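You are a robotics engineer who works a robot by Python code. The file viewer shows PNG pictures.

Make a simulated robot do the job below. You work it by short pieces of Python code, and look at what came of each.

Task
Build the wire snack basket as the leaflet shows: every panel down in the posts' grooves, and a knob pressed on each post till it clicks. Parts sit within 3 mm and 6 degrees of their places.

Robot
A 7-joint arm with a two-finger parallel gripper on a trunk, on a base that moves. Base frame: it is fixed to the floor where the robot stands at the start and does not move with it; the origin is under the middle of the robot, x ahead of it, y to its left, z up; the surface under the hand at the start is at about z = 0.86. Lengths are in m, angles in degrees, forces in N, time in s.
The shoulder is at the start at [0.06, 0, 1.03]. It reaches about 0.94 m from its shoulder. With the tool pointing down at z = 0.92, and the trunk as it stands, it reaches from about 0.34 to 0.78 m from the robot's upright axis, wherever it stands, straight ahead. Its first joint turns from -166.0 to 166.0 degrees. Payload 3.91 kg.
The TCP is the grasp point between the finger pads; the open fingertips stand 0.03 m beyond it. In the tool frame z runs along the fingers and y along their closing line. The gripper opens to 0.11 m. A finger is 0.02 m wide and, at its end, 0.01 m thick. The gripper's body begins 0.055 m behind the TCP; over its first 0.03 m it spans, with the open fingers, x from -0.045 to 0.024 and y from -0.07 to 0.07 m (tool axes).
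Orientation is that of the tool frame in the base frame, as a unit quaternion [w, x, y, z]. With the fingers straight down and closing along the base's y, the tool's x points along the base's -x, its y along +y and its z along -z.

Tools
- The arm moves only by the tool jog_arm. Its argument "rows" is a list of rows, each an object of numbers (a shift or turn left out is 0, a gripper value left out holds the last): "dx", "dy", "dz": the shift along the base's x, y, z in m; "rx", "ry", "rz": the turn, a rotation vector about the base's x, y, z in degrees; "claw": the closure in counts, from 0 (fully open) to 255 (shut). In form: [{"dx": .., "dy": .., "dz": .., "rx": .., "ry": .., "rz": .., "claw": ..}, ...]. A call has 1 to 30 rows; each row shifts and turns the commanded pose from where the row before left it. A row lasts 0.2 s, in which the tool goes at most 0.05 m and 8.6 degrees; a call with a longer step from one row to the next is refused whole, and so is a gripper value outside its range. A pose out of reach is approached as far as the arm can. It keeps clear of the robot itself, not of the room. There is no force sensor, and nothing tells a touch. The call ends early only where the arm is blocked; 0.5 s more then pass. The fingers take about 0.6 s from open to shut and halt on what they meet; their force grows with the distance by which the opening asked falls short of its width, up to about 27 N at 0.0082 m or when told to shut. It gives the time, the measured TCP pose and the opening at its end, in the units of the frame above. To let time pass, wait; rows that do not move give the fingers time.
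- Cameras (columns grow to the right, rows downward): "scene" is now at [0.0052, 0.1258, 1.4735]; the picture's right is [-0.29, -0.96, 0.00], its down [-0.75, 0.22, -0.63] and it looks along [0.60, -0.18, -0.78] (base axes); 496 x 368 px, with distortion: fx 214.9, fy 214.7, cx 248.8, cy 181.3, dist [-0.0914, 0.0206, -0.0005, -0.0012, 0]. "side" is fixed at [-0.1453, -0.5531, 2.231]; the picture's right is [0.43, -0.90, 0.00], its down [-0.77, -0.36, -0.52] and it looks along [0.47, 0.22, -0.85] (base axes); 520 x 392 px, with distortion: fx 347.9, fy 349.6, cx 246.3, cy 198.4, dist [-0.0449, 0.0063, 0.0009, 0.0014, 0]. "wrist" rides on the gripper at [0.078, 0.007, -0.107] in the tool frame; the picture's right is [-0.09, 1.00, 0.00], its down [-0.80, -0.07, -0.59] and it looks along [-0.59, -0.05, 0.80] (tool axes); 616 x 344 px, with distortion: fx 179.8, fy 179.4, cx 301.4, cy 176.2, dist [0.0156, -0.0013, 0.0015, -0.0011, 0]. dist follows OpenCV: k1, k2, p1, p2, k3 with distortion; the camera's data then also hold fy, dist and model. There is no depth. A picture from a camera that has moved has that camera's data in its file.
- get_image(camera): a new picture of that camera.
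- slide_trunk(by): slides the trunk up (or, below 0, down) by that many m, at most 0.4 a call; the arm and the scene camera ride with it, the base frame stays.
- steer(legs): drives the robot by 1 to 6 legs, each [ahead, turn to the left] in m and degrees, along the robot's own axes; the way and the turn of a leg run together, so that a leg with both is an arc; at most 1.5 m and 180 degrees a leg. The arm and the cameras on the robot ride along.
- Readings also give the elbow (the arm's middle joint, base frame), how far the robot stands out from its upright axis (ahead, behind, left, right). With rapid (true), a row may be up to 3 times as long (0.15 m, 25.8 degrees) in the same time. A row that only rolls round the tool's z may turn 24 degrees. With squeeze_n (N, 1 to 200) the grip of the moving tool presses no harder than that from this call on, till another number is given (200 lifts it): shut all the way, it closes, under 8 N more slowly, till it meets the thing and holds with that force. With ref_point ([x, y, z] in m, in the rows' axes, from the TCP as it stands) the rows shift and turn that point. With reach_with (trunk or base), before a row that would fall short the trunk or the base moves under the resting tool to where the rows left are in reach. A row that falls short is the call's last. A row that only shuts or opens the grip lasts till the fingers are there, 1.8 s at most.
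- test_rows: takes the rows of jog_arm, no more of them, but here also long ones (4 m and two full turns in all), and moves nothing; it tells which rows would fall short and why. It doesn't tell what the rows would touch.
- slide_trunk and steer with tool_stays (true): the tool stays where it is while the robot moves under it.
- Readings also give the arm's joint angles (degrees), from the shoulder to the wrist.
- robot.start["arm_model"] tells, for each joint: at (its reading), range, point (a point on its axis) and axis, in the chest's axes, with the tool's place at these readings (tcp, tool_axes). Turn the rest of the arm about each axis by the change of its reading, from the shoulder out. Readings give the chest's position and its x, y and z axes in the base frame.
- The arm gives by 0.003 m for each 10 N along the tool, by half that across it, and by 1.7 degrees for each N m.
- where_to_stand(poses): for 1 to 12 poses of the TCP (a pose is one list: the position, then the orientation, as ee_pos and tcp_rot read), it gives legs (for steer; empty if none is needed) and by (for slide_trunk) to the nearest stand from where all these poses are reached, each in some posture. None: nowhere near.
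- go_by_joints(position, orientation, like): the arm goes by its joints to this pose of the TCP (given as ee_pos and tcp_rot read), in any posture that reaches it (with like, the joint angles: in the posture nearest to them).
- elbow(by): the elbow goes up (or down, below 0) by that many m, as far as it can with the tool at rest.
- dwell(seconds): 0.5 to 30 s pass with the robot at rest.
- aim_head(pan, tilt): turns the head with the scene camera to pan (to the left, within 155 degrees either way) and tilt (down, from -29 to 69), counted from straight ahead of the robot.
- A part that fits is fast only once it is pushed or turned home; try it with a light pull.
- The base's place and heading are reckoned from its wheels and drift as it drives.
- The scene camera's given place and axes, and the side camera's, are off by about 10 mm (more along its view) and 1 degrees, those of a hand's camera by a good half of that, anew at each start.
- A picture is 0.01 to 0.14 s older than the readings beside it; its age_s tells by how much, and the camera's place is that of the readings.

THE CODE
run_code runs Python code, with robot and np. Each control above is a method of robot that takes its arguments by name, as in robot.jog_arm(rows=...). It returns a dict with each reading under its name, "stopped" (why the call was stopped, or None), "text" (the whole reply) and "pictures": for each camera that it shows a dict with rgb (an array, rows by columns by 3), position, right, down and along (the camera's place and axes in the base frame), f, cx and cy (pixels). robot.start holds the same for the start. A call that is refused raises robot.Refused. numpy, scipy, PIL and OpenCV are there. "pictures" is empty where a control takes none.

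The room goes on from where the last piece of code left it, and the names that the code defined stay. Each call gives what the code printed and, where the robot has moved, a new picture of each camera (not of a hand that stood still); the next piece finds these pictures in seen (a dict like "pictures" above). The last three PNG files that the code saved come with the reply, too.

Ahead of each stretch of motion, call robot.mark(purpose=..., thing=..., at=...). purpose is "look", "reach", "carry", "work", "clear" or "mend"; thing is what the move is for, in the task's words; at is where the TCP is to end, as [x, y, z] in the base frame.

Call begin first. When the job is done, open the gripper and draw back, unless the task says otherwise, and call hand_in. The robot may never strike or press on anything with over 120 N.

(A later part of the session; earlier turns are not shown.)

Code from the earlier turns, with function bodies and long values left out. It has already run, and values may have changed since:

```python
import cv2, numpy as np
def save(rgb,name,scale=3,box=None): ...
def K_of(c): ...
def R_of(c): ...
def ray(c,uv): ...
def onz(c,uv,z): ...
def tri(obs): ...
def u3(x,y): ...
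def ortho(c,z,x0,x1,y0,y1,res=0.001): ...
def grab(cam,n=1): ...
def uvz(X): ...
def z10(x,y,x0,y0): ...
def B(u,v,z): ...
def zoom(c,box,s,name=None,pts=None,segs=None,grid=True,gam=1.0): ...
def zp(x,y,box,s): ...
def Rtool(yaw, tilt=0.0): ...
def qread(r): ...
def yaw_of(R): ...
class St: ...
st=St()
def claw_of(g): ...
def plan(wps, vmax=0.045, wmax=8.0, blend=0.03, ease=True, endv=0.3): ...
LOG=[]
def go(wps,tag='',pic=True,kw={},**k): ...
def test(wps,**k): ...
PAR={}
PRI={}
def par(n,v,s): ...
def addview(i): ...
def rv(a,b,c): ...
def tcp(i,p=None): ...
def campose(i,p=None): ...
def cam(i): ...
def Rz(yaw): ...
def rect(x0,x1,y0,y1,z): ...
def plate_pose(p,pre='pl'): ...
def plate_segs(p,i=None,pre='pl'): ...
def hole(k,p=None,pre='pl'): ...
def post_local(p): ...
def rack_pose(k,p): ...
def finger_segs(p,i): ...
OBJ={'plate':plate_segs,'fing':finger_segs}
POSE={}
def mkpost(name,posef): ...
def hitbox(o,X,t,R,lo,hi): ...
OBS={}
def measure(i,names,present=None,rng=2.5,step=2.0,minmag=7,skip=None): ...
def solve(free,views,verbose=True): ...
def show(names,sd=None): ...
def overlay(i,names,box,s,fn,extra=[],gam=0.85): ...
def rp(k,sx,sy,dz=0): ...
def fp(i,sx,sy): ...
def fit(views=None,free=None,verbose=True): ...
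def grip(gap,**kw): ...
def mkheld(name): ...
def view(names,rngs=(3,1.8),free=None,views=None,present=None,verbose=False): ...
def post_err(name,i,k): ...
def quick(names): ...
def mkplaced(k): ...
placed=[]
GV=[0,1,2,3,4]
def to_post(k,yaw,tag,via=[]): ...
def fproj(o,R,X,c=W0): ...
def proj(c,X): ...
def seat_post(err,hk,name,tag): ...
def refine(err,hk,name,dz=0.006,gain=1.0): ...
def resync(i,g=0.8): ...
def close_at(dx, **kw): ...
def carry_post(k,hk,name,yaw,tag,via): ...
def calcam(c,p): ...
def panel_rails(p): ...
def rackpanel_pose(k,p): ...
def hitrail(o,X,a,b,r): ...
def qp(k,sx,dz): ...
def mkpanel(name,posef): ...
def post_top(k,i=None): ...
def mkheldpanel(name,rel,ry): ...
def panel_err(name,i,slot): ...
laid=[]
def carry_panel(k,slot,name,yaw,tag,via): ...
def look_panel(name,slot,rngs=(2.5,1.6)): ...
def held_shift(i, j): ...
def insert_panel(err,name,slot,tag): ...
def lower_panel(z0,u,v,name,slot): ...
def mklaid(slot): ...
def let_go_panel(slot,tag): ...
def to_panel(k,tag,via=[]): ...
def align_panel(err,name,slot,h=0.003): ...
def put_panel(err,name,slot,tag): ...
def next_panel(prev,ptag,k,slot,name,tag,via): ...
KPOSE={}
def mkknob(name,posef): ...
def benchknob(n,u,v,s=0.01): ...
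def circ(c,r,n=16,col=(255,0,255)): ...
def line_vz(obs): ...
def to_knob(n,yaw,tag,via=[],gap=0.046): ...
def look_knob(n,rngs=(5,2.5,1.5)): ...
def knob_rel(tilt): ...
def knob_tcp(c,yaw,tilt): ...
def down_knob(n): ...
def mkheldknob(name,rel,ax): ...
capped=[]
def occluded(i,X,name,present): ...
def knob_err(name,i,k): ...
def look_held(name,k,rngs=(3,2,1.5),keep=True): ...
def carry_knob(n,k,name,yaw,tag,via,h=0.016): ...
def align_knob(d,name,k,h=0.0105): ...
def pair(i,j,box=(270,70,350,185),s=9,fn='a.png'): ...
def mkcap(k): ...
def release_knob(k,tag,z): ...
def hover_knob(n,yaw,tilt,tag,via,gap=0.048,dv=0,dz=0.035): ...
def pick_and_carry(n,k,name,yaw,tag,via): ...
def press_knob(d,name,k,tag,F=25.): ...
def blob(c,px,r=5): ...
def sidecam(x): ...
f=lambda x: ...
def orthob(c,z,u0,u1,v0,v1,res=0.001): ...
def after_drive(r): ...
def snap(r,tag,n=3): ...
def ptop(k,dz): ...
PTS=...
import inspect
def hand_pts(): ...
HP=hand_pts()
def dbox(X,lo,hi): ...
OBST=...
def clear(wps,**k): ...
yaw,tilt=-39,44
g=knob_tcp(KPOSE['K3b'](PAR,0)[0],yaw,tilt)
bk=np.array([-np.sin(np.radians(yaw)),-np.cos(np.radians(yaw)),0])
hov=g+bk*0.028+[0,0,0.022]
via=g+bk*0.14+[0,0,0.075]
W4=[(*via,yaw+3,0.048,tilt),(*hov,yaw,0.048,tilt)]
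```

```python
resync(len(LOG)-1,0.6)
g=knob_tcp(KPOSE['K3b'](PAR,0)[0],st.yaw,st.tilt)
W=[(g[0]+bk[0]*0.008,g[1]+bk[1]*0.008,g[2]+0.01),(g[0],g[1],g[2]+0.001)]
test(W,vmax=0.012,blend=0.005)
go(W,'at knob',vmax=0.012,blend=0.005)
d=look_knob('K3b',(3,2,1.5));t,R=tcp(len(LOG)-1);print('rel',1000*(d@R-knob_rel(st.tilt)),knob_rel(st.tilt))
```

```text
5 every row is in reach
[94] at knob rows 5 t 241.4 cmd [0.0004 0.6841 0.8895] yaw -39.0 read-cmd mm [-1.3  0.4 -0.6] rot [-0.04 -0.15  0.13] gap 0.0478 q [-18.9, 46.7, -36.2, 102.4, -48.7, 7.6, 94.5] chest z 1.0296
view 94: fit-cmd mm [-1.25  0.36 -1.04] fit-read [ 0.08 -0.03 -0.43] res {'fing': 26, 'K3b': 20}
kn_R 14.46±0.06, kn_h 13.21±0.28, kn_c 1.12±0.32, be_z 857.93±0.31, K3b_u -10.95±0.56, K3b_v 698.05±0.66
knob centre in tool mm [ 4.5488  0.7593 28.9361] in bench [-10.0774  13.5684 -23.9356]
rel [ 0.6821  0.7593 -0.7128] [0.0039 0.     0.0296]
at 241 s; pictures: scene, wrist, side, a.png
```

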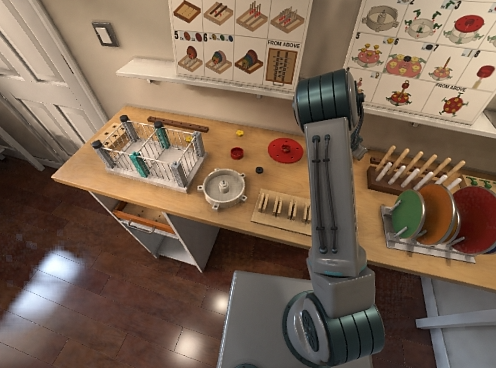

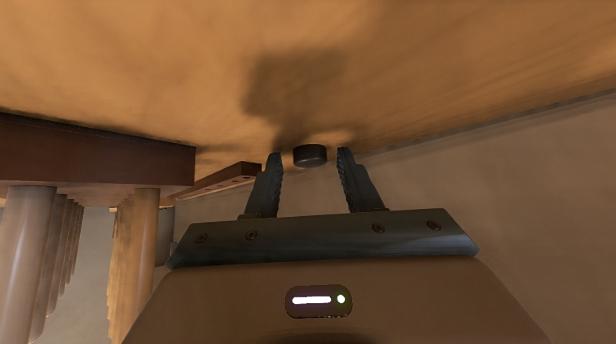

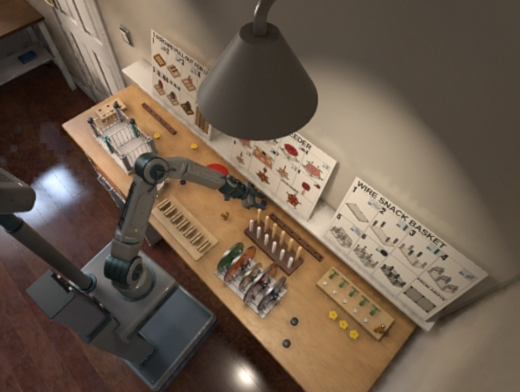

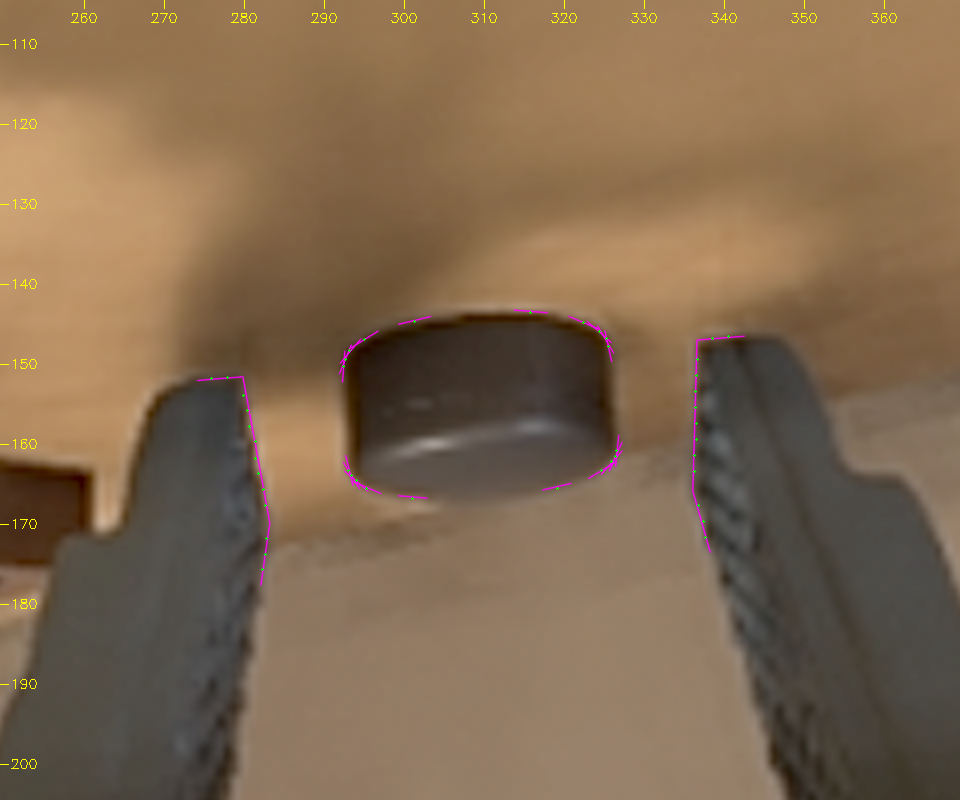

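```python
p0=st.p.copy()
via=[(*(p0+bk*0.018+[0,0,0.016]),),(*(p0+bk*0.14+[0,0,0.08]),-36),(0.26,0.46,1.065,-5),(0.56,0.37,1.085,32)]
gg=uvz(post_top('FM',94))[0]
clear(via+[(gg[0]-0.017,gg[1]-0.017,1.065,45),(None,None,1.03)],blend=0.03)
print(PAR['fz'])
```

```text
shelf: 26 mm (0, (0.0, 0.0, -0.205))
  wall: 31 mm (0, (-0.01, 0.036, 0.03))
  pegs: 35 mm (0, (-0.045, -0.072, -0.055))
  block: 39 mm (0, (0.01, -0.036, 0.03))
  orn: 25 mm (0, (0.078, 0.007, -0.107))
  lids: 92 mm (2, (-0.045, -0.072, -0.085))
  disc: 75 mm (1, (0.078, 0.007, -0.107))
  basket: 4 mm (21, (0.01, -0.036, 0.03))
22 every row is in reach
0.02995095409867843
at 241 s; pictures: scene, wrist, side
```

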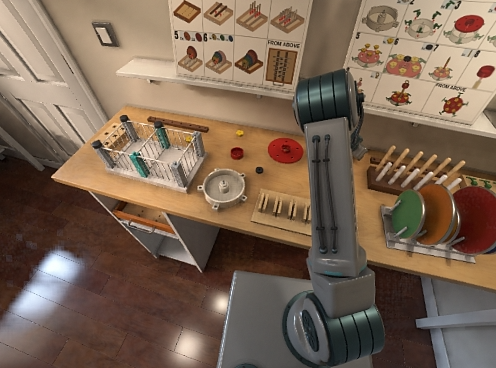

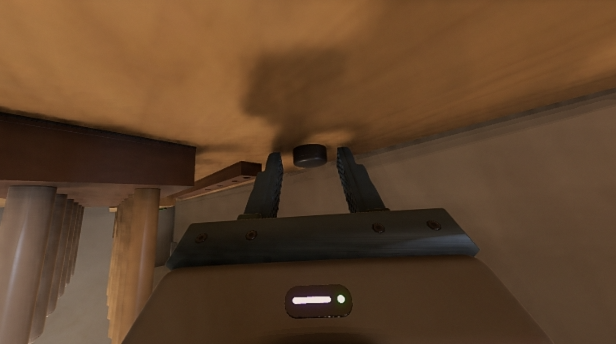

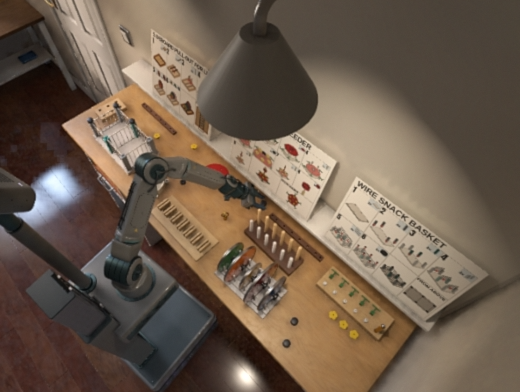

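```python
def look_held(name,k,rngs=(3,2,1.5),keep=True):
    i=len(LOG)-1
    if keep:
        GV.append(i); i,sd=view(['plate',name]+placed,present=[name]+placed+laid+capped,views=GV,rngs=rngs); show([n for n in PAR if n.startswith(name)]+['p2_u','p2_v','p2_y'],sd)
    else: i,sd=view(['plate',name]+placed,present=[name]+placed+laid+capped,views=[i],free=[],rngs=rngs)
    overlay(i,['plate',name,'P'+k],(255,95,365,195),8,'a.png',extra=circ(post_top(k,i)+[0,0,.008],0.003),gam=0.7)
    return knob_err(name,i,k)
d=carry_knob('K3b','FM','n4',45,'knob 4',via)
i=len(LOG)-1
overlay(i,['plate','n4']+placed,(130,20,530,260),3,'b.png',gam=0.7)
```

```text
grip 0.0285 None
[95] over FM rows 22 t 247.0 cmd [0.7036 0.3259 1.0287] yaw 45.0 read-cmd mm [0.1 2.  1.1] rot [-0.39  0.25  0.04] gap 0.0285 q [-74.9, 33.5, -16.7, 89.5, -30.6, 20.5, 53.3] chest z 1.03
view 95: fit-cmd mm [ 0.04  2.16 -0.74] fit-read [-0.1   0.14 -1.84] res {'plate': 74, 'n4': 8, 'PFL': 51, 'PFR': 10, 'PBR': 54, 'PBL': 1, 'PBM': 38, 'PFM': 101}
n4_x 4.66±0.30, n4_y 0.06±0.22, n4_z 28.92±0.46, n4_rx -0.01±0.30, n4_ry -0.09±0.80, p2_u 716.71±0.42, p2_v 414.91±0.50, p2_y 0.55±0.05
n4 underside - post top mm [-0.57  0.44 15.22] lean(u,v) deg [-0.34 -0.21]
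at 247 s; pictures: scene, wrist, side, a.png, b.png
```

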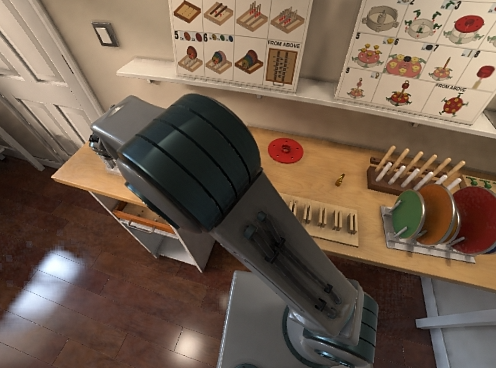

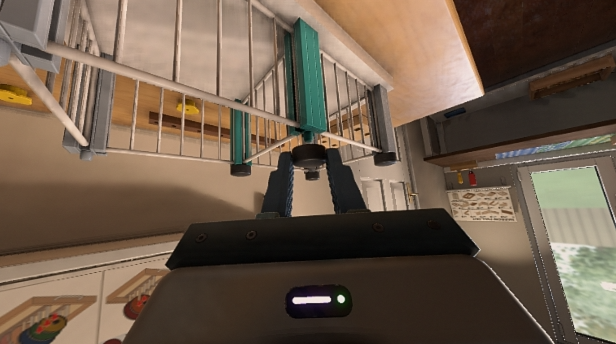

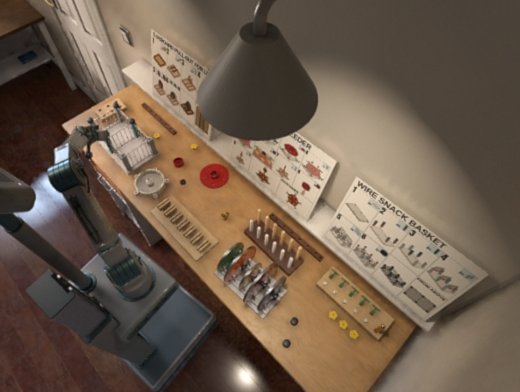

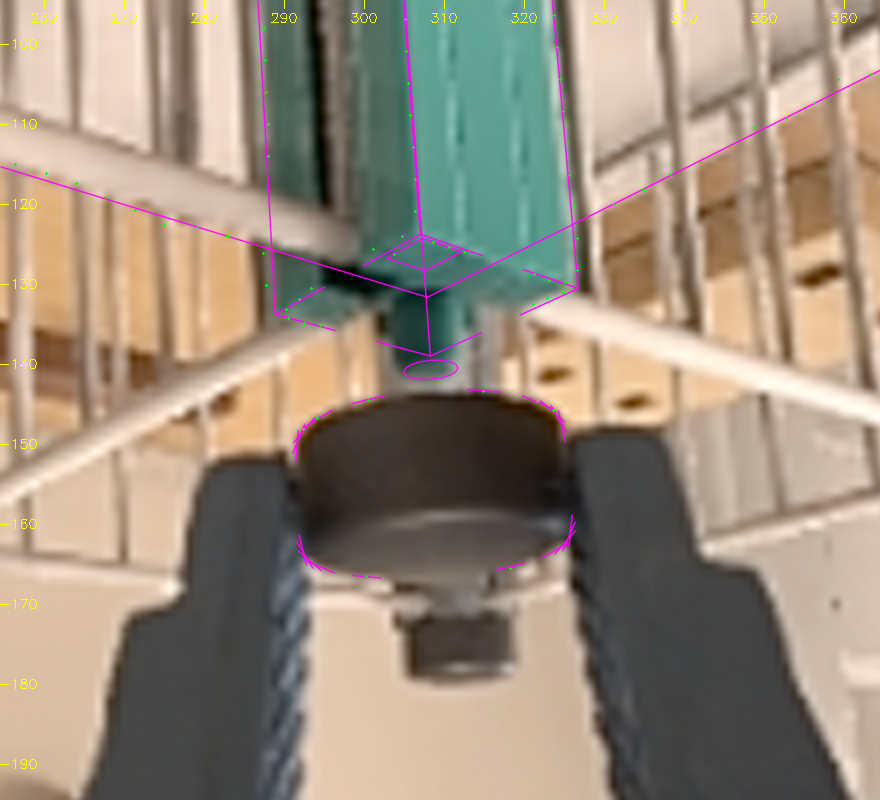

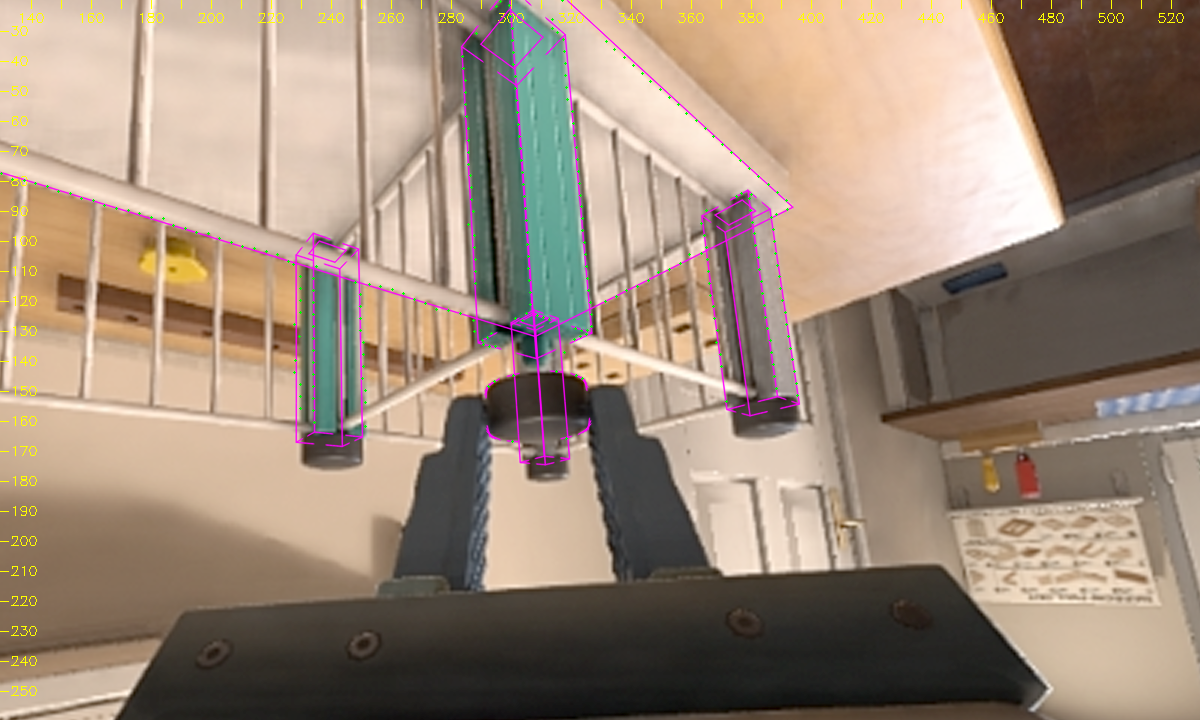

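```python
i=95
print([n for n in PAR if n.startswith('PFM')]); show([n for n in PAR if n.startswith('PFM')]); print({n:PRI[n] for n in PAR if n.startswith('PFM')})
OBS.pop((i,'plate'),None)
i,sd=view(['n4']+placed,present=['n4']+placed+laid+capped,views=GV,rngs=(3,2,1.5)); show([n for n in PAR if n.startswith('n4')]+['p2_u','p2_v','p2_y'],sd)
knob_err('n4',i,'FM')
overlay(i,['n4','PFM'],(270,100,345,175),12,'a.png',extra=circ(post_top('FM',i)+[0,0,.008],0.004),gam=0.7)
overlay(i,['plate','n4']+placed,(0,0,420,200),3,'b.png',gam=0.7)
zoom(cam(i),(270,100,345,175),12,'c.png',gam=0.7)
```

```text
['PFM_du', 'PFM_dv', 'PFM_rx', 'PFM_ry', 'PFM_y']
PFM_du 0.34, PFM_dv -0.30, PFM_rx 0.01, PFM_ry -0.08, PFM_y -0.00
{'PFM_du': (0.0, 0.0005), 'PFM_dv': (0.0, 0.0005), 'PFM_rx': (0.0, 0.6), 'PFM_ry': (0.0, 0.6), 'PFM_y': (0.0, 1.5)}
view 95: fit-cmd mm [-0.25  1.8  -0.77] fit-read [-0.39 -0.22 -1.88] res {'n4': 8, 'PFL': 51, 'PFR': 27, 'PBR': 62, 'PBM': 42, 'PFM': 104}
n4_x 4.65±0.30, n4_y 0.06±0.22, n4_z 28.91±0.46, n4_rx -0.01±0.30, n4_ry -0.10±0.80, p2_u 716.92±0.42, p2_v 414.78±0.50, p2_y 0.62±0.05
n4 underside - post top mm [-1.    0.2  15.16] lean(u,v) deg [-0.4  -0.15]
at 247 s; pictures: a.png, b.png, c.png
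```

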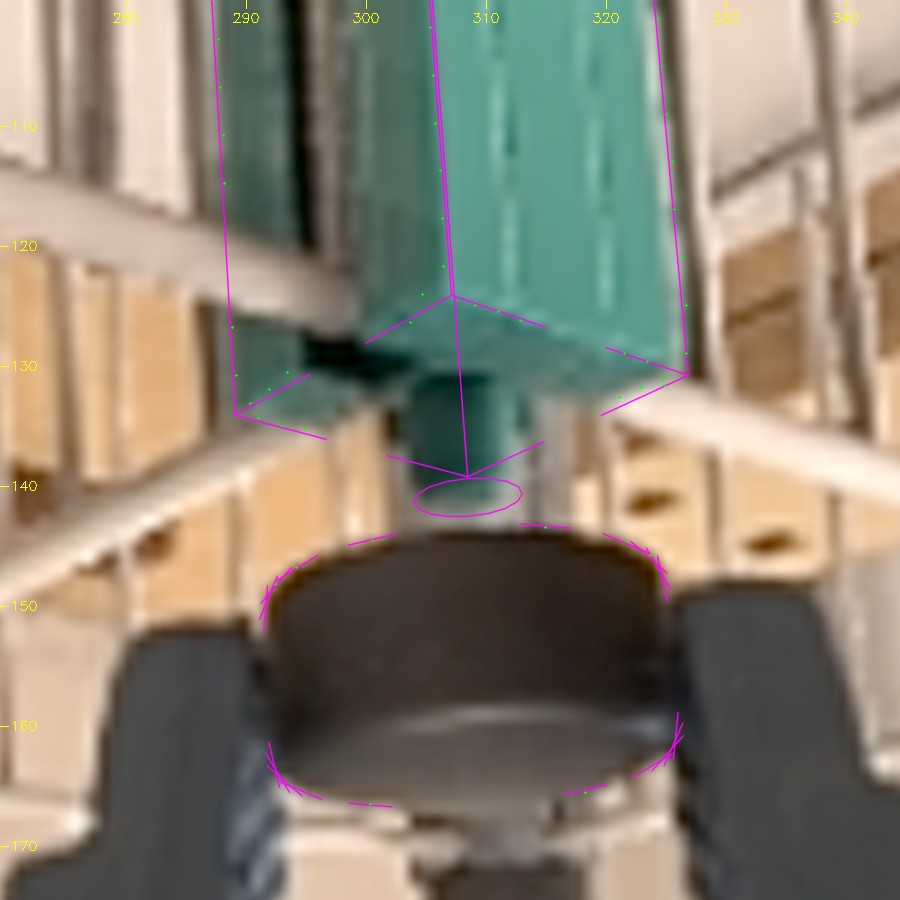

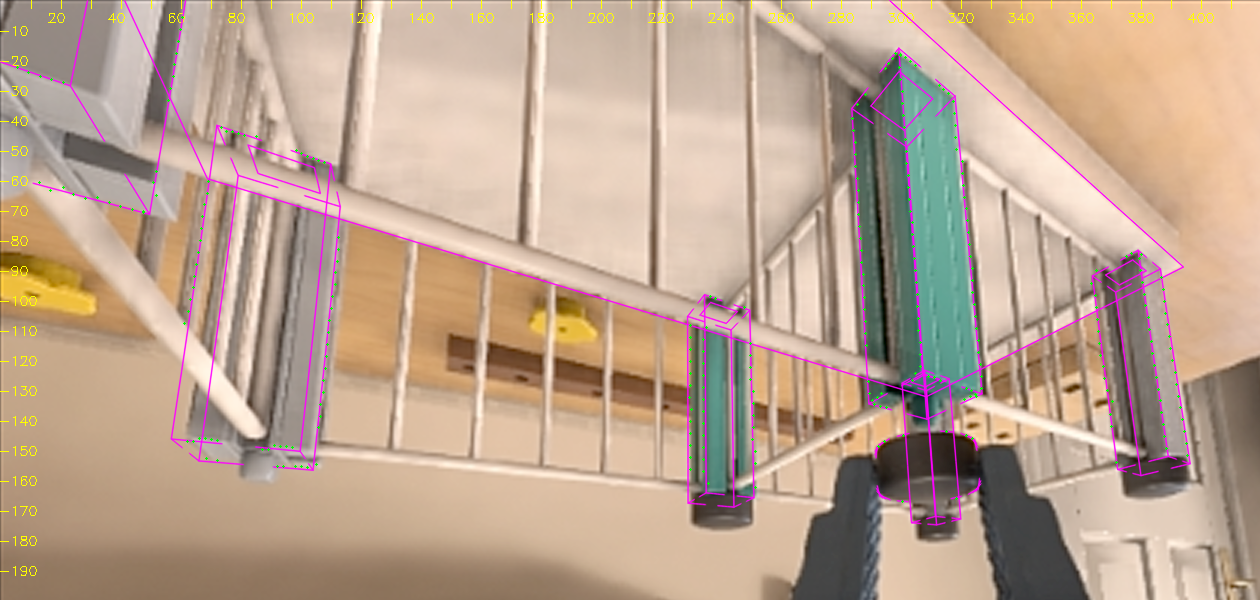

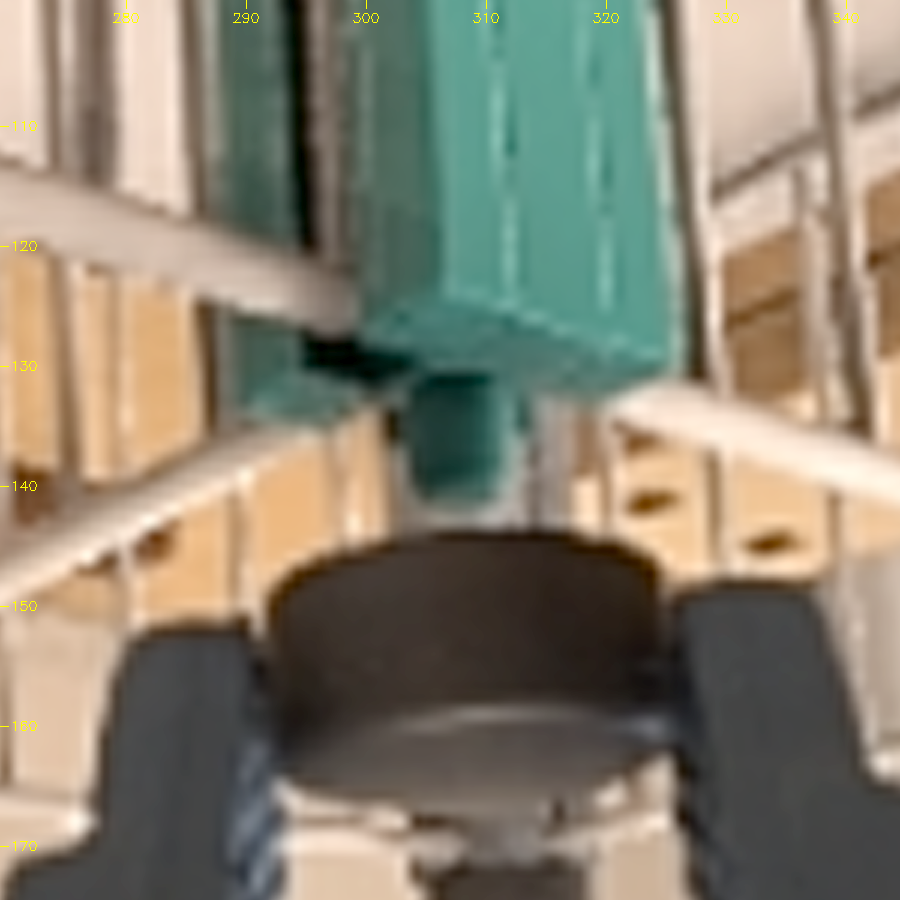

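```python
c=cam(95)
zoom(c,(0,0,130,175),6,'a.png',gam=0.9)
zoom(c,(210,70,420,185),6,'b.png',gam=0.9)
print({n:(round(PAR[n],5),PRI[n]) for n in PAR if n.startswith('p2') or n.startswith('v95')})
```

```text
{'p2_u': (0.71692, (0.7089306052429493, 0.03)), 'p2_v': (0.41478, (0.4218656670167, 0.03)), 'p2_y': (0.61586, (0.0, 3)), 'v95_u': (0.70336, (0.7037434663263815, 0.0006)), 'v95_v': (0.32766, (0.32787844333369826, 0.0006)), 'v95_z': (1.02792, (1.0298, 0.0006)), 'v95_rx': (-0.05166, (0.0, 0.08)), 'v95_ry': (0.08207, (0.0, 0.08)), 'v95_rz': (0.12832, (0.0, 0.08))}
at 247 s; pictures: a.png, b.png
```

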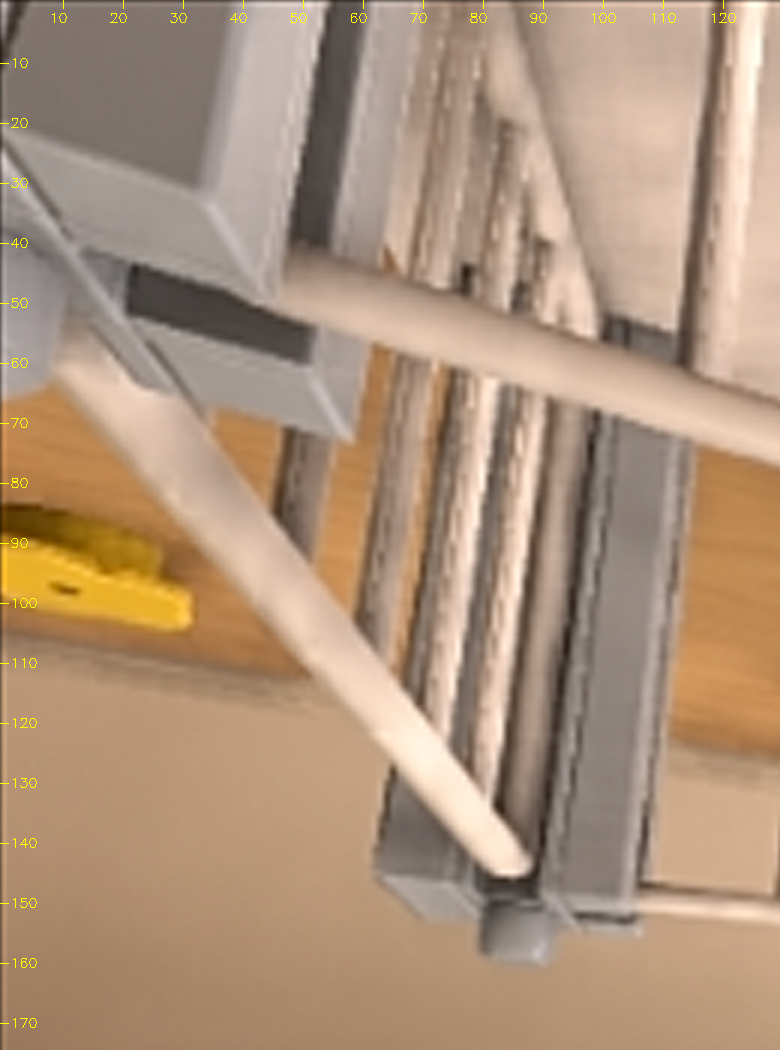

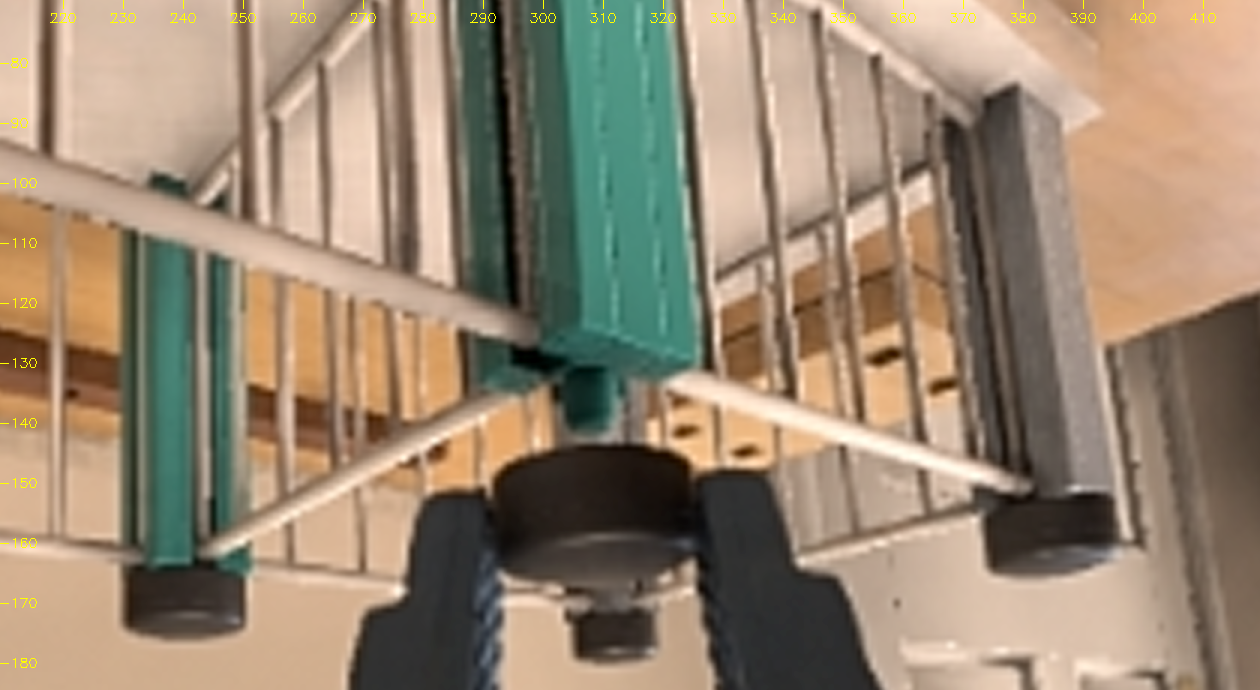

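```python
print({n:round(PAR[n],4) for n in PAR if n.startswith('po') or n.startswith('pl')})
S_=OBJ['PFR'](PAR,95);t_,R_=POSE['PFR'](PAR,95);print(np.round(1000*uvz(S_.reshape(-1,3)-t_),1)[:8]);hw=np.abs((S_.reshape(-1,3)-t_)@R_)[:,0].max();print(hw)
def pc(k,i,su,sv,dz=0.):
    def f(p):
        t,R=POSE['P'+k](p,i); return (t+B(su*hw,sv*hw,dz))[None]
    return f
new=[(95,pc('FR',95,1,-1),np.array([33.5,32.3]),1.0),(95,pc('FR',95,1,1),np.array([58.5,73.]),1.0),(95,pc('BR',95,-1,-1),np.array([61.8,145.]),0.7),(95,pc('BR',95,1,1),np.array([106.5,155.]),0.7),
     (95,pc('FM',95,-1,-1),np.array([307.2,124.]),0.4),(95,pc('FM',95,1,-1),np.array([325.7,129.6]),0.4),(95,pc('FM',95,-1,1),np.array([289.3,133.7]),0.5),(95,pc('FM',95,0,0,0.008),np.array([307.6,140.5]),0.4)]
for q in new: print(np.round(fproj(*campose(95),q[1](PAR))-q[2],1))
print(PTS[-1] if PTS else None)
```

```text
{'pl_u': 0.7089, 'pl_v': 0.4218, 'pl_z': 0.8801, 'pl_y': -0.1789, 'pl_a': 0.15, 'pl_b': 0.15, 'pl_m': 0.0201, 'pl_h': 0.0143, 'po_w': 0.0239, 'po_h': 0.1021, 'po_g': 0.0061}
[[ -12.   -11.9   -0.1]
 [  -3.1  -11.9   -0. ]
 [ -12.   -11.9   -0.1]
 [ -11.9   -3.    -0. ]
 [ -12.   -11.9   -0.1]
 [ -11.7  -11.6 -102.2]
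 [ -11.7  -11.6 -102.2]
 [  -2.8  -11.6 -102.2]]
0.011931233456513117
[[-10.1  -3.9]]
[[-9.3 -2.2]]
[[-4.7  0.8]]
[[-3.1  1.3]]
[[0.2 0.1]]
[[1.1 1.3]]
[[-0.2  0.3]]
[[0.9 0.5]]
None
at 247 s; pictures: none, as the robot has not moved
```

```python
for n in placed+['plate']: OBS.pop((95,n),None)
PTS.extend(new)
sd=fit(GV,None,False)
for q in new: print(np.round(fproj(*campose(95),q[1](PAR))-q[2],1))
show(['p2_u','p2_v','p2_y'],sd);knob_err('n4',95,'FM');print('fit-read',1000*(uvz(tcp(95)[0])[0]-LOG[95]['p']))
i,sd=view(['n4','PFM','PFR','PBR','PBM','PFL'],present=['n4']+placed+laid+capped,views=GV,rngs=(1.5,1.2)); show([n for n in PAR if n.startswith('n4')]+['p2_u','p2_v','p2_y'],sd)
for q in new: print(np.round(fproj(*campose(95),q[1](PAR))-q[2],1))
d=knob_err('n4',i,'FM')
overlay(i,['n4','PFM'],(270,100,345,175),12,'a.png',extra=circ(post_top('FM',i)+[0,0,.008],0.004),gam=0.7)
overlay(i,['plate','n4']+placed,(0,0,420,200),3,'b.png',gam=0.7)
```

```text
Traceback (most recent call last):
  File "code83", line 3, in <module>
    sd=fit(GV,None,False)
  File "code13", line 7, in fit
    return solve(free,views,verbose)
  File "code12", line 137, in solve
    H[np.ix_(dp,dp)]+=J.T@(J*ww[:,None]);gr[dp]+=J.T@(r0*ww)
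                      ~~~^^~~~~~~~~~~~~~
ValueError: operands could not be broadcast together with remapped shapes [original->remapped]: (24,1,2)->(24,newaxis,newaxis) (2,2,24)->(2,newaxis,newaxis)  and requested shape (1,24)
at 247 s; pictures: none, as the robot has not moved
```

```python
PTS.clear()
def pc(k,i,su,sv,dz=0.):
    def f(p):
        t,R=POSE['P'+k](p,i); return t+B(su*hw,sv*hw,dz)
    return f
new=[(95,pc('FR',95,1,-1),np.array([33.5,32.3]),1.0),(95,pc('FR',95,1,1),np.array([58.5,73.]),1.0),(95,pc('BR',95,-1,-1),np.array([61.8,145.]),0.7),(95,pc('BR',95,1,1),np.array([106.5,155.]),0.7),
     (95,pc('FM',95,-1,-1),np.array([307.2,124.]),0.4),(95,pc('FM',95,1,-1),np.array([325.7,129.6]),0.4),(95,pc('FM',95,-1,1),np.array([289.3,133.7]),0.5),(95,pc('FM',95,0,0,0.008),np.array([307.6,140.5]),0.4)]
print(fproj(*campose(95),new[0][1](PAR)).shape)
PTS.extend(new)
sd=fit(GV,None,False)
print([np.round(fproj(*campose(95),q[1](PAR))-q[2],1).tolist() for q in new])
show(['p2_u','p2_v','p2_y'],sd);knob_err('n4',95,'FM');print('fit-read',1000*(uvz(tcp(95)[0])[0]-LOG[95]['p']))
i,sd=view(['n4','PFM','PFR','PBR','PBM','PFL'],present=['n4']+placed+laid+capped,views=GV,rngs=(1.5,1.2)); show([n for n in PAR if n.startswith('n4')]+['p2_u','p2_v','p2_y'],sd)
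print([np.round(fproj(*campose(95),q[1](PAR))-q[2],1).tolist() for q in new])
d=knob_err('n4',i,'FM')
overlay(i,['n4','PFM'],(270,100,345,175),12,'a.png',extra=circ(post_top('FM',i)+[0,0,.008],0.004),gam=0.7)
overlay(i,['plate','n4']+placed,(0,0,420,200),3,'b.png',gam=0.7)
```

```text
(2,)
[[0.7, -0.1], [-1.5, -0.6], [-0.2, 0.2], [-0.0, 0.6], [-0.4, -0.4], [0.4, 0.6], [-0.3, -0.3], [0.5, -0.3]]
p2_u 717.58±0.43, p2_v 415.79±0.54, p2_y 0.61±0.06
n4 underside - post top mm [-2.32 -1.6  16.69] lean(u,v) deg [-0.46 -0.21]
fit-read [-1.0812 -1.0956 -0.3992]
view 95: fit-cmd mm [-0.92  1.04  0.26] fit-read [-1.05 -0.98 -0.85] res {'n4': 8, 'PFM': 103, 'PFR': 54, 'PBR': 85, 'PBM': 39, 'PFL': 51}
n4_x 4.63±0.30, n4_y 0.06±0.22, n4_z 28.90±0.46, n4_rx -0.00±0.30, n4_ry -0.10±0.80, p2_u 717.51±0.42, p2_v 415.39±0.50, p2_y 0.64±0.05
[[-0.5, -0.3], [-2.3, -0.5], [-0.3, 0.4], [-0.0, 0.8], [0.0, -0.1], [0.9, 0.9], [-0.0, -0.0], [0.8, 0.1]]
n4 underside - post top mm [-2.22 -1.08 16.21] lean(u,v) deg [-0.41 -0.21]
at 247 s; pictures: a.png, b.png
```

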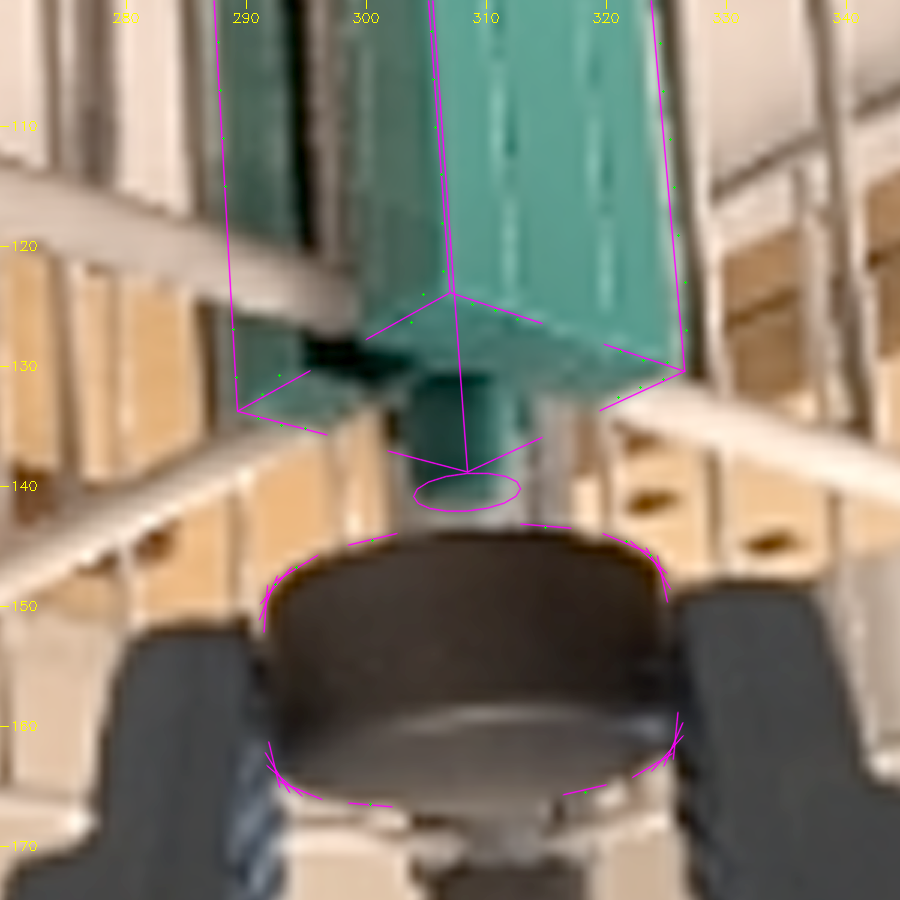

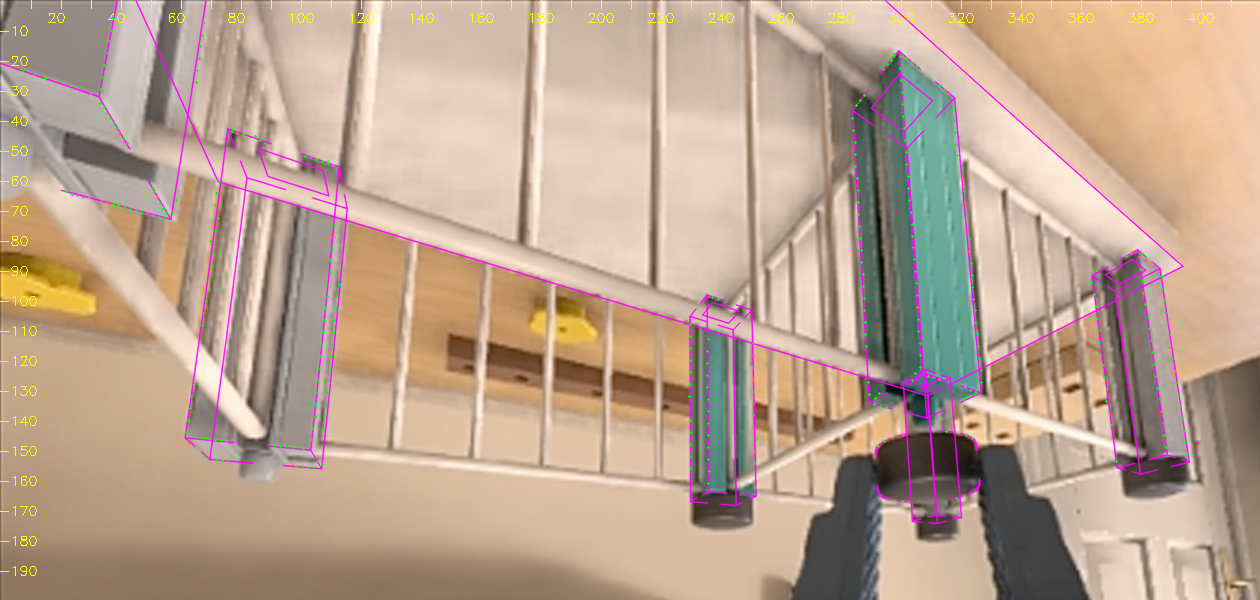

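```python
if 92 in GV: GV.remove(92)
sd=fit(GV,None,False);show(['p2_u','p2_v','p2_y'],sd);d=knob_err('n4',95,'FM');print('fit-read',1000*(uvz(tcp(95)[0])[0]-LOG[95]['p']))
NAMES=['PFM','PFR','PBR','PBM','PFL']
def look_held(name,k,rngs=(3,2,1.5),keep=True):
    i=len(LOG)-1
    if keep:
        GV.append(i); i,sd=view([name]+NAMES,present=[name]+placed+laid+capped,views=GV,rngs=rngs); show([n for n in PAR if n.startswith(name)]+['p2_u','p2_v','p2_y'],sd)
    else: i,sd=view([name]+NAMES,present=[name]+placed+laid+capped,views=[i],free=[],rngs=rngs)
    overlay(i,[name,'P'+k],(255,95,365,195),8,'a.png',extra=circ(post_top(k,i)+[0,0,.008],0.004),gam=0.7)
    return knob_err(name,i,k)
LAT=np.array([0.0003,-0.0003,0])
d=align_knob(d+LAT,'n4','FM')
overlay(len(LOG)-1,['plate','n4']+placed,(0,0,420,200),3,'b.png',gam=0.7)
```

```text
p2_u 718.68±0.63, p2_v 416.43±0.62, p2_y 0.69±0.08
n4 underside - post top mm [-2.26 -1.15 16.27] lean(u,v) deg [-0.43 -0.22]
fit-read [-0.0038  0.0022 -0.8644]
[96] align rows 3 t 247.9 cmd [0.7057 0.3293 1.0232] yaw 45.0 read-cmd mm [-0.4 -1.5  0.5] rot [-0.39  0.25  0.04] gap 0.0285 q [-74.7, 34.4, -16.8, 89.1, -30.5, 20.1, 53.5] chest z 1.0299
view 96: fit-cmd mm [-0.11 -0.78  0.27] fit-read [ 0.27  0.74 -0.26] res {'n4': 8, 'PFM': 106, 'PFR': 40, 'PBR': 82, 'PBM': 39, 'PFL': 51}
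n4_x 4.63±0.28, n4_y 0.02±0.19, n4_z 28.85±0.45, n4_rx -0.02±0.30, n4_ry -0.20±0.70, p2_u 718.55±0.45, p2_v 415.64±0.45, p2_y 0.77±0.06
n4 underside - post top mm [-0.23  0.34 10.82] lean(u,v) deg [-0.51 -0.28]
at 248 s; pictures: scene, wrist, side, a.png, b.png
```

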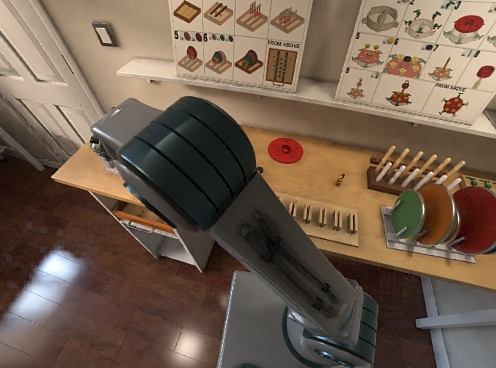

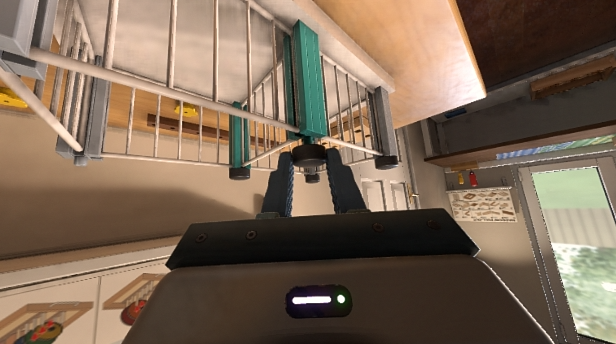

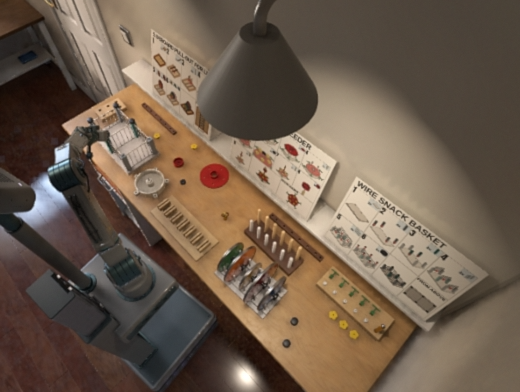

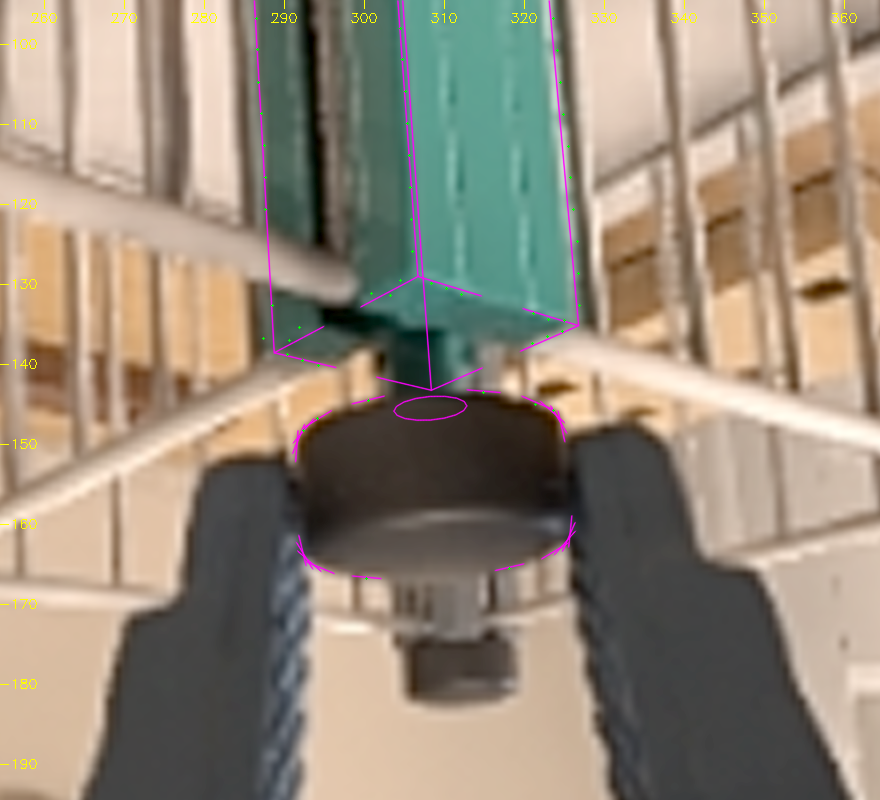

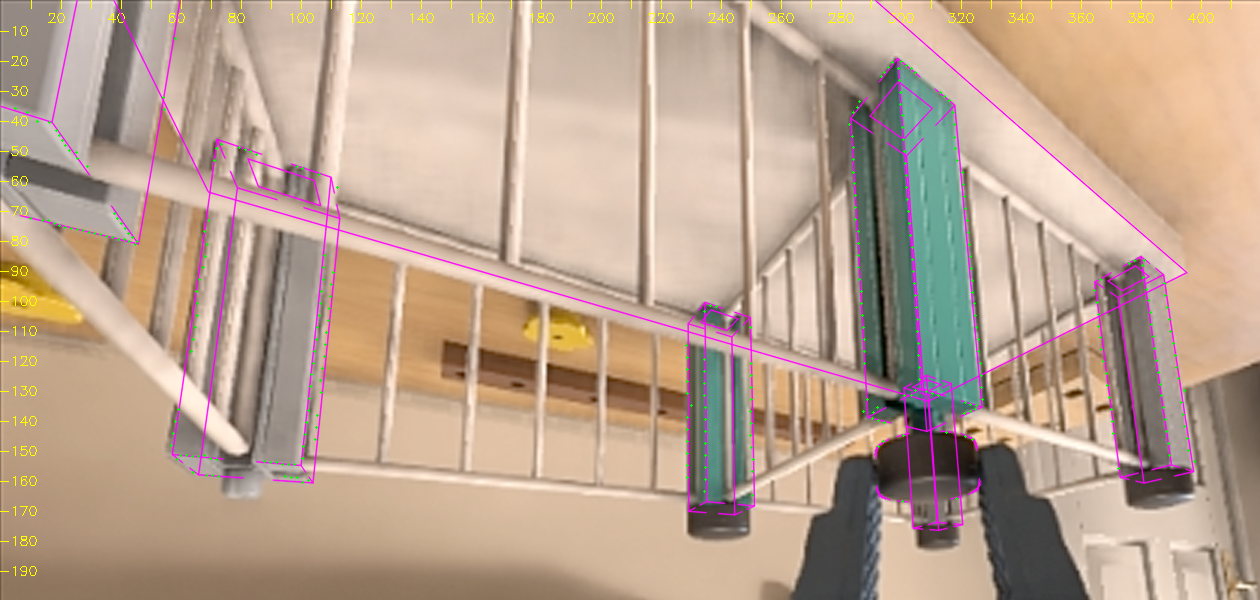

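```python
src=inspect.getsource(press_knob).replace("['plate']+[n for n in placed if n!='P'+k]","[n for n in NAMES if n!='P'+k]")
SRC_press=src;exec(src)
src=inspect.getsource(release_knob).replace("['plate','C'+k]+placed","['C'+k]+NAMES");SRC_rel=src;exec(src)
z1=press_knob(d+LAT,'n4','FM','knob 4')
print(z1)
```

```text
[97] on pin rows 4 t 249.0 cmd [0.7056 0.3288 1.0145] yaw 45.0 read-cmd mm [-0.4 -0.6  6.3] rot [-0.66  0.69  0.11] gap 0.0285 q [-75.1, 34.7, -17.4, 89.3, -30.8, 19.2, 54.1] chest z 1.0307
view 97: fit-cmd mm [0.3  0.26 6.74] fit-read [0.73 0.88 0.45] res {'n4': 8, 'PFM': 106, 'PFR': 42, 'PBR': 94, 'PBM': 37, 'PFL': 52}
n4 underside - post top mm [0.23 0.95 8.73] lean(u,v) deg [-0.85 -0.41]
stalled on the pin
None
at 249 s; pictures: scene, wrist, side, a.png
```

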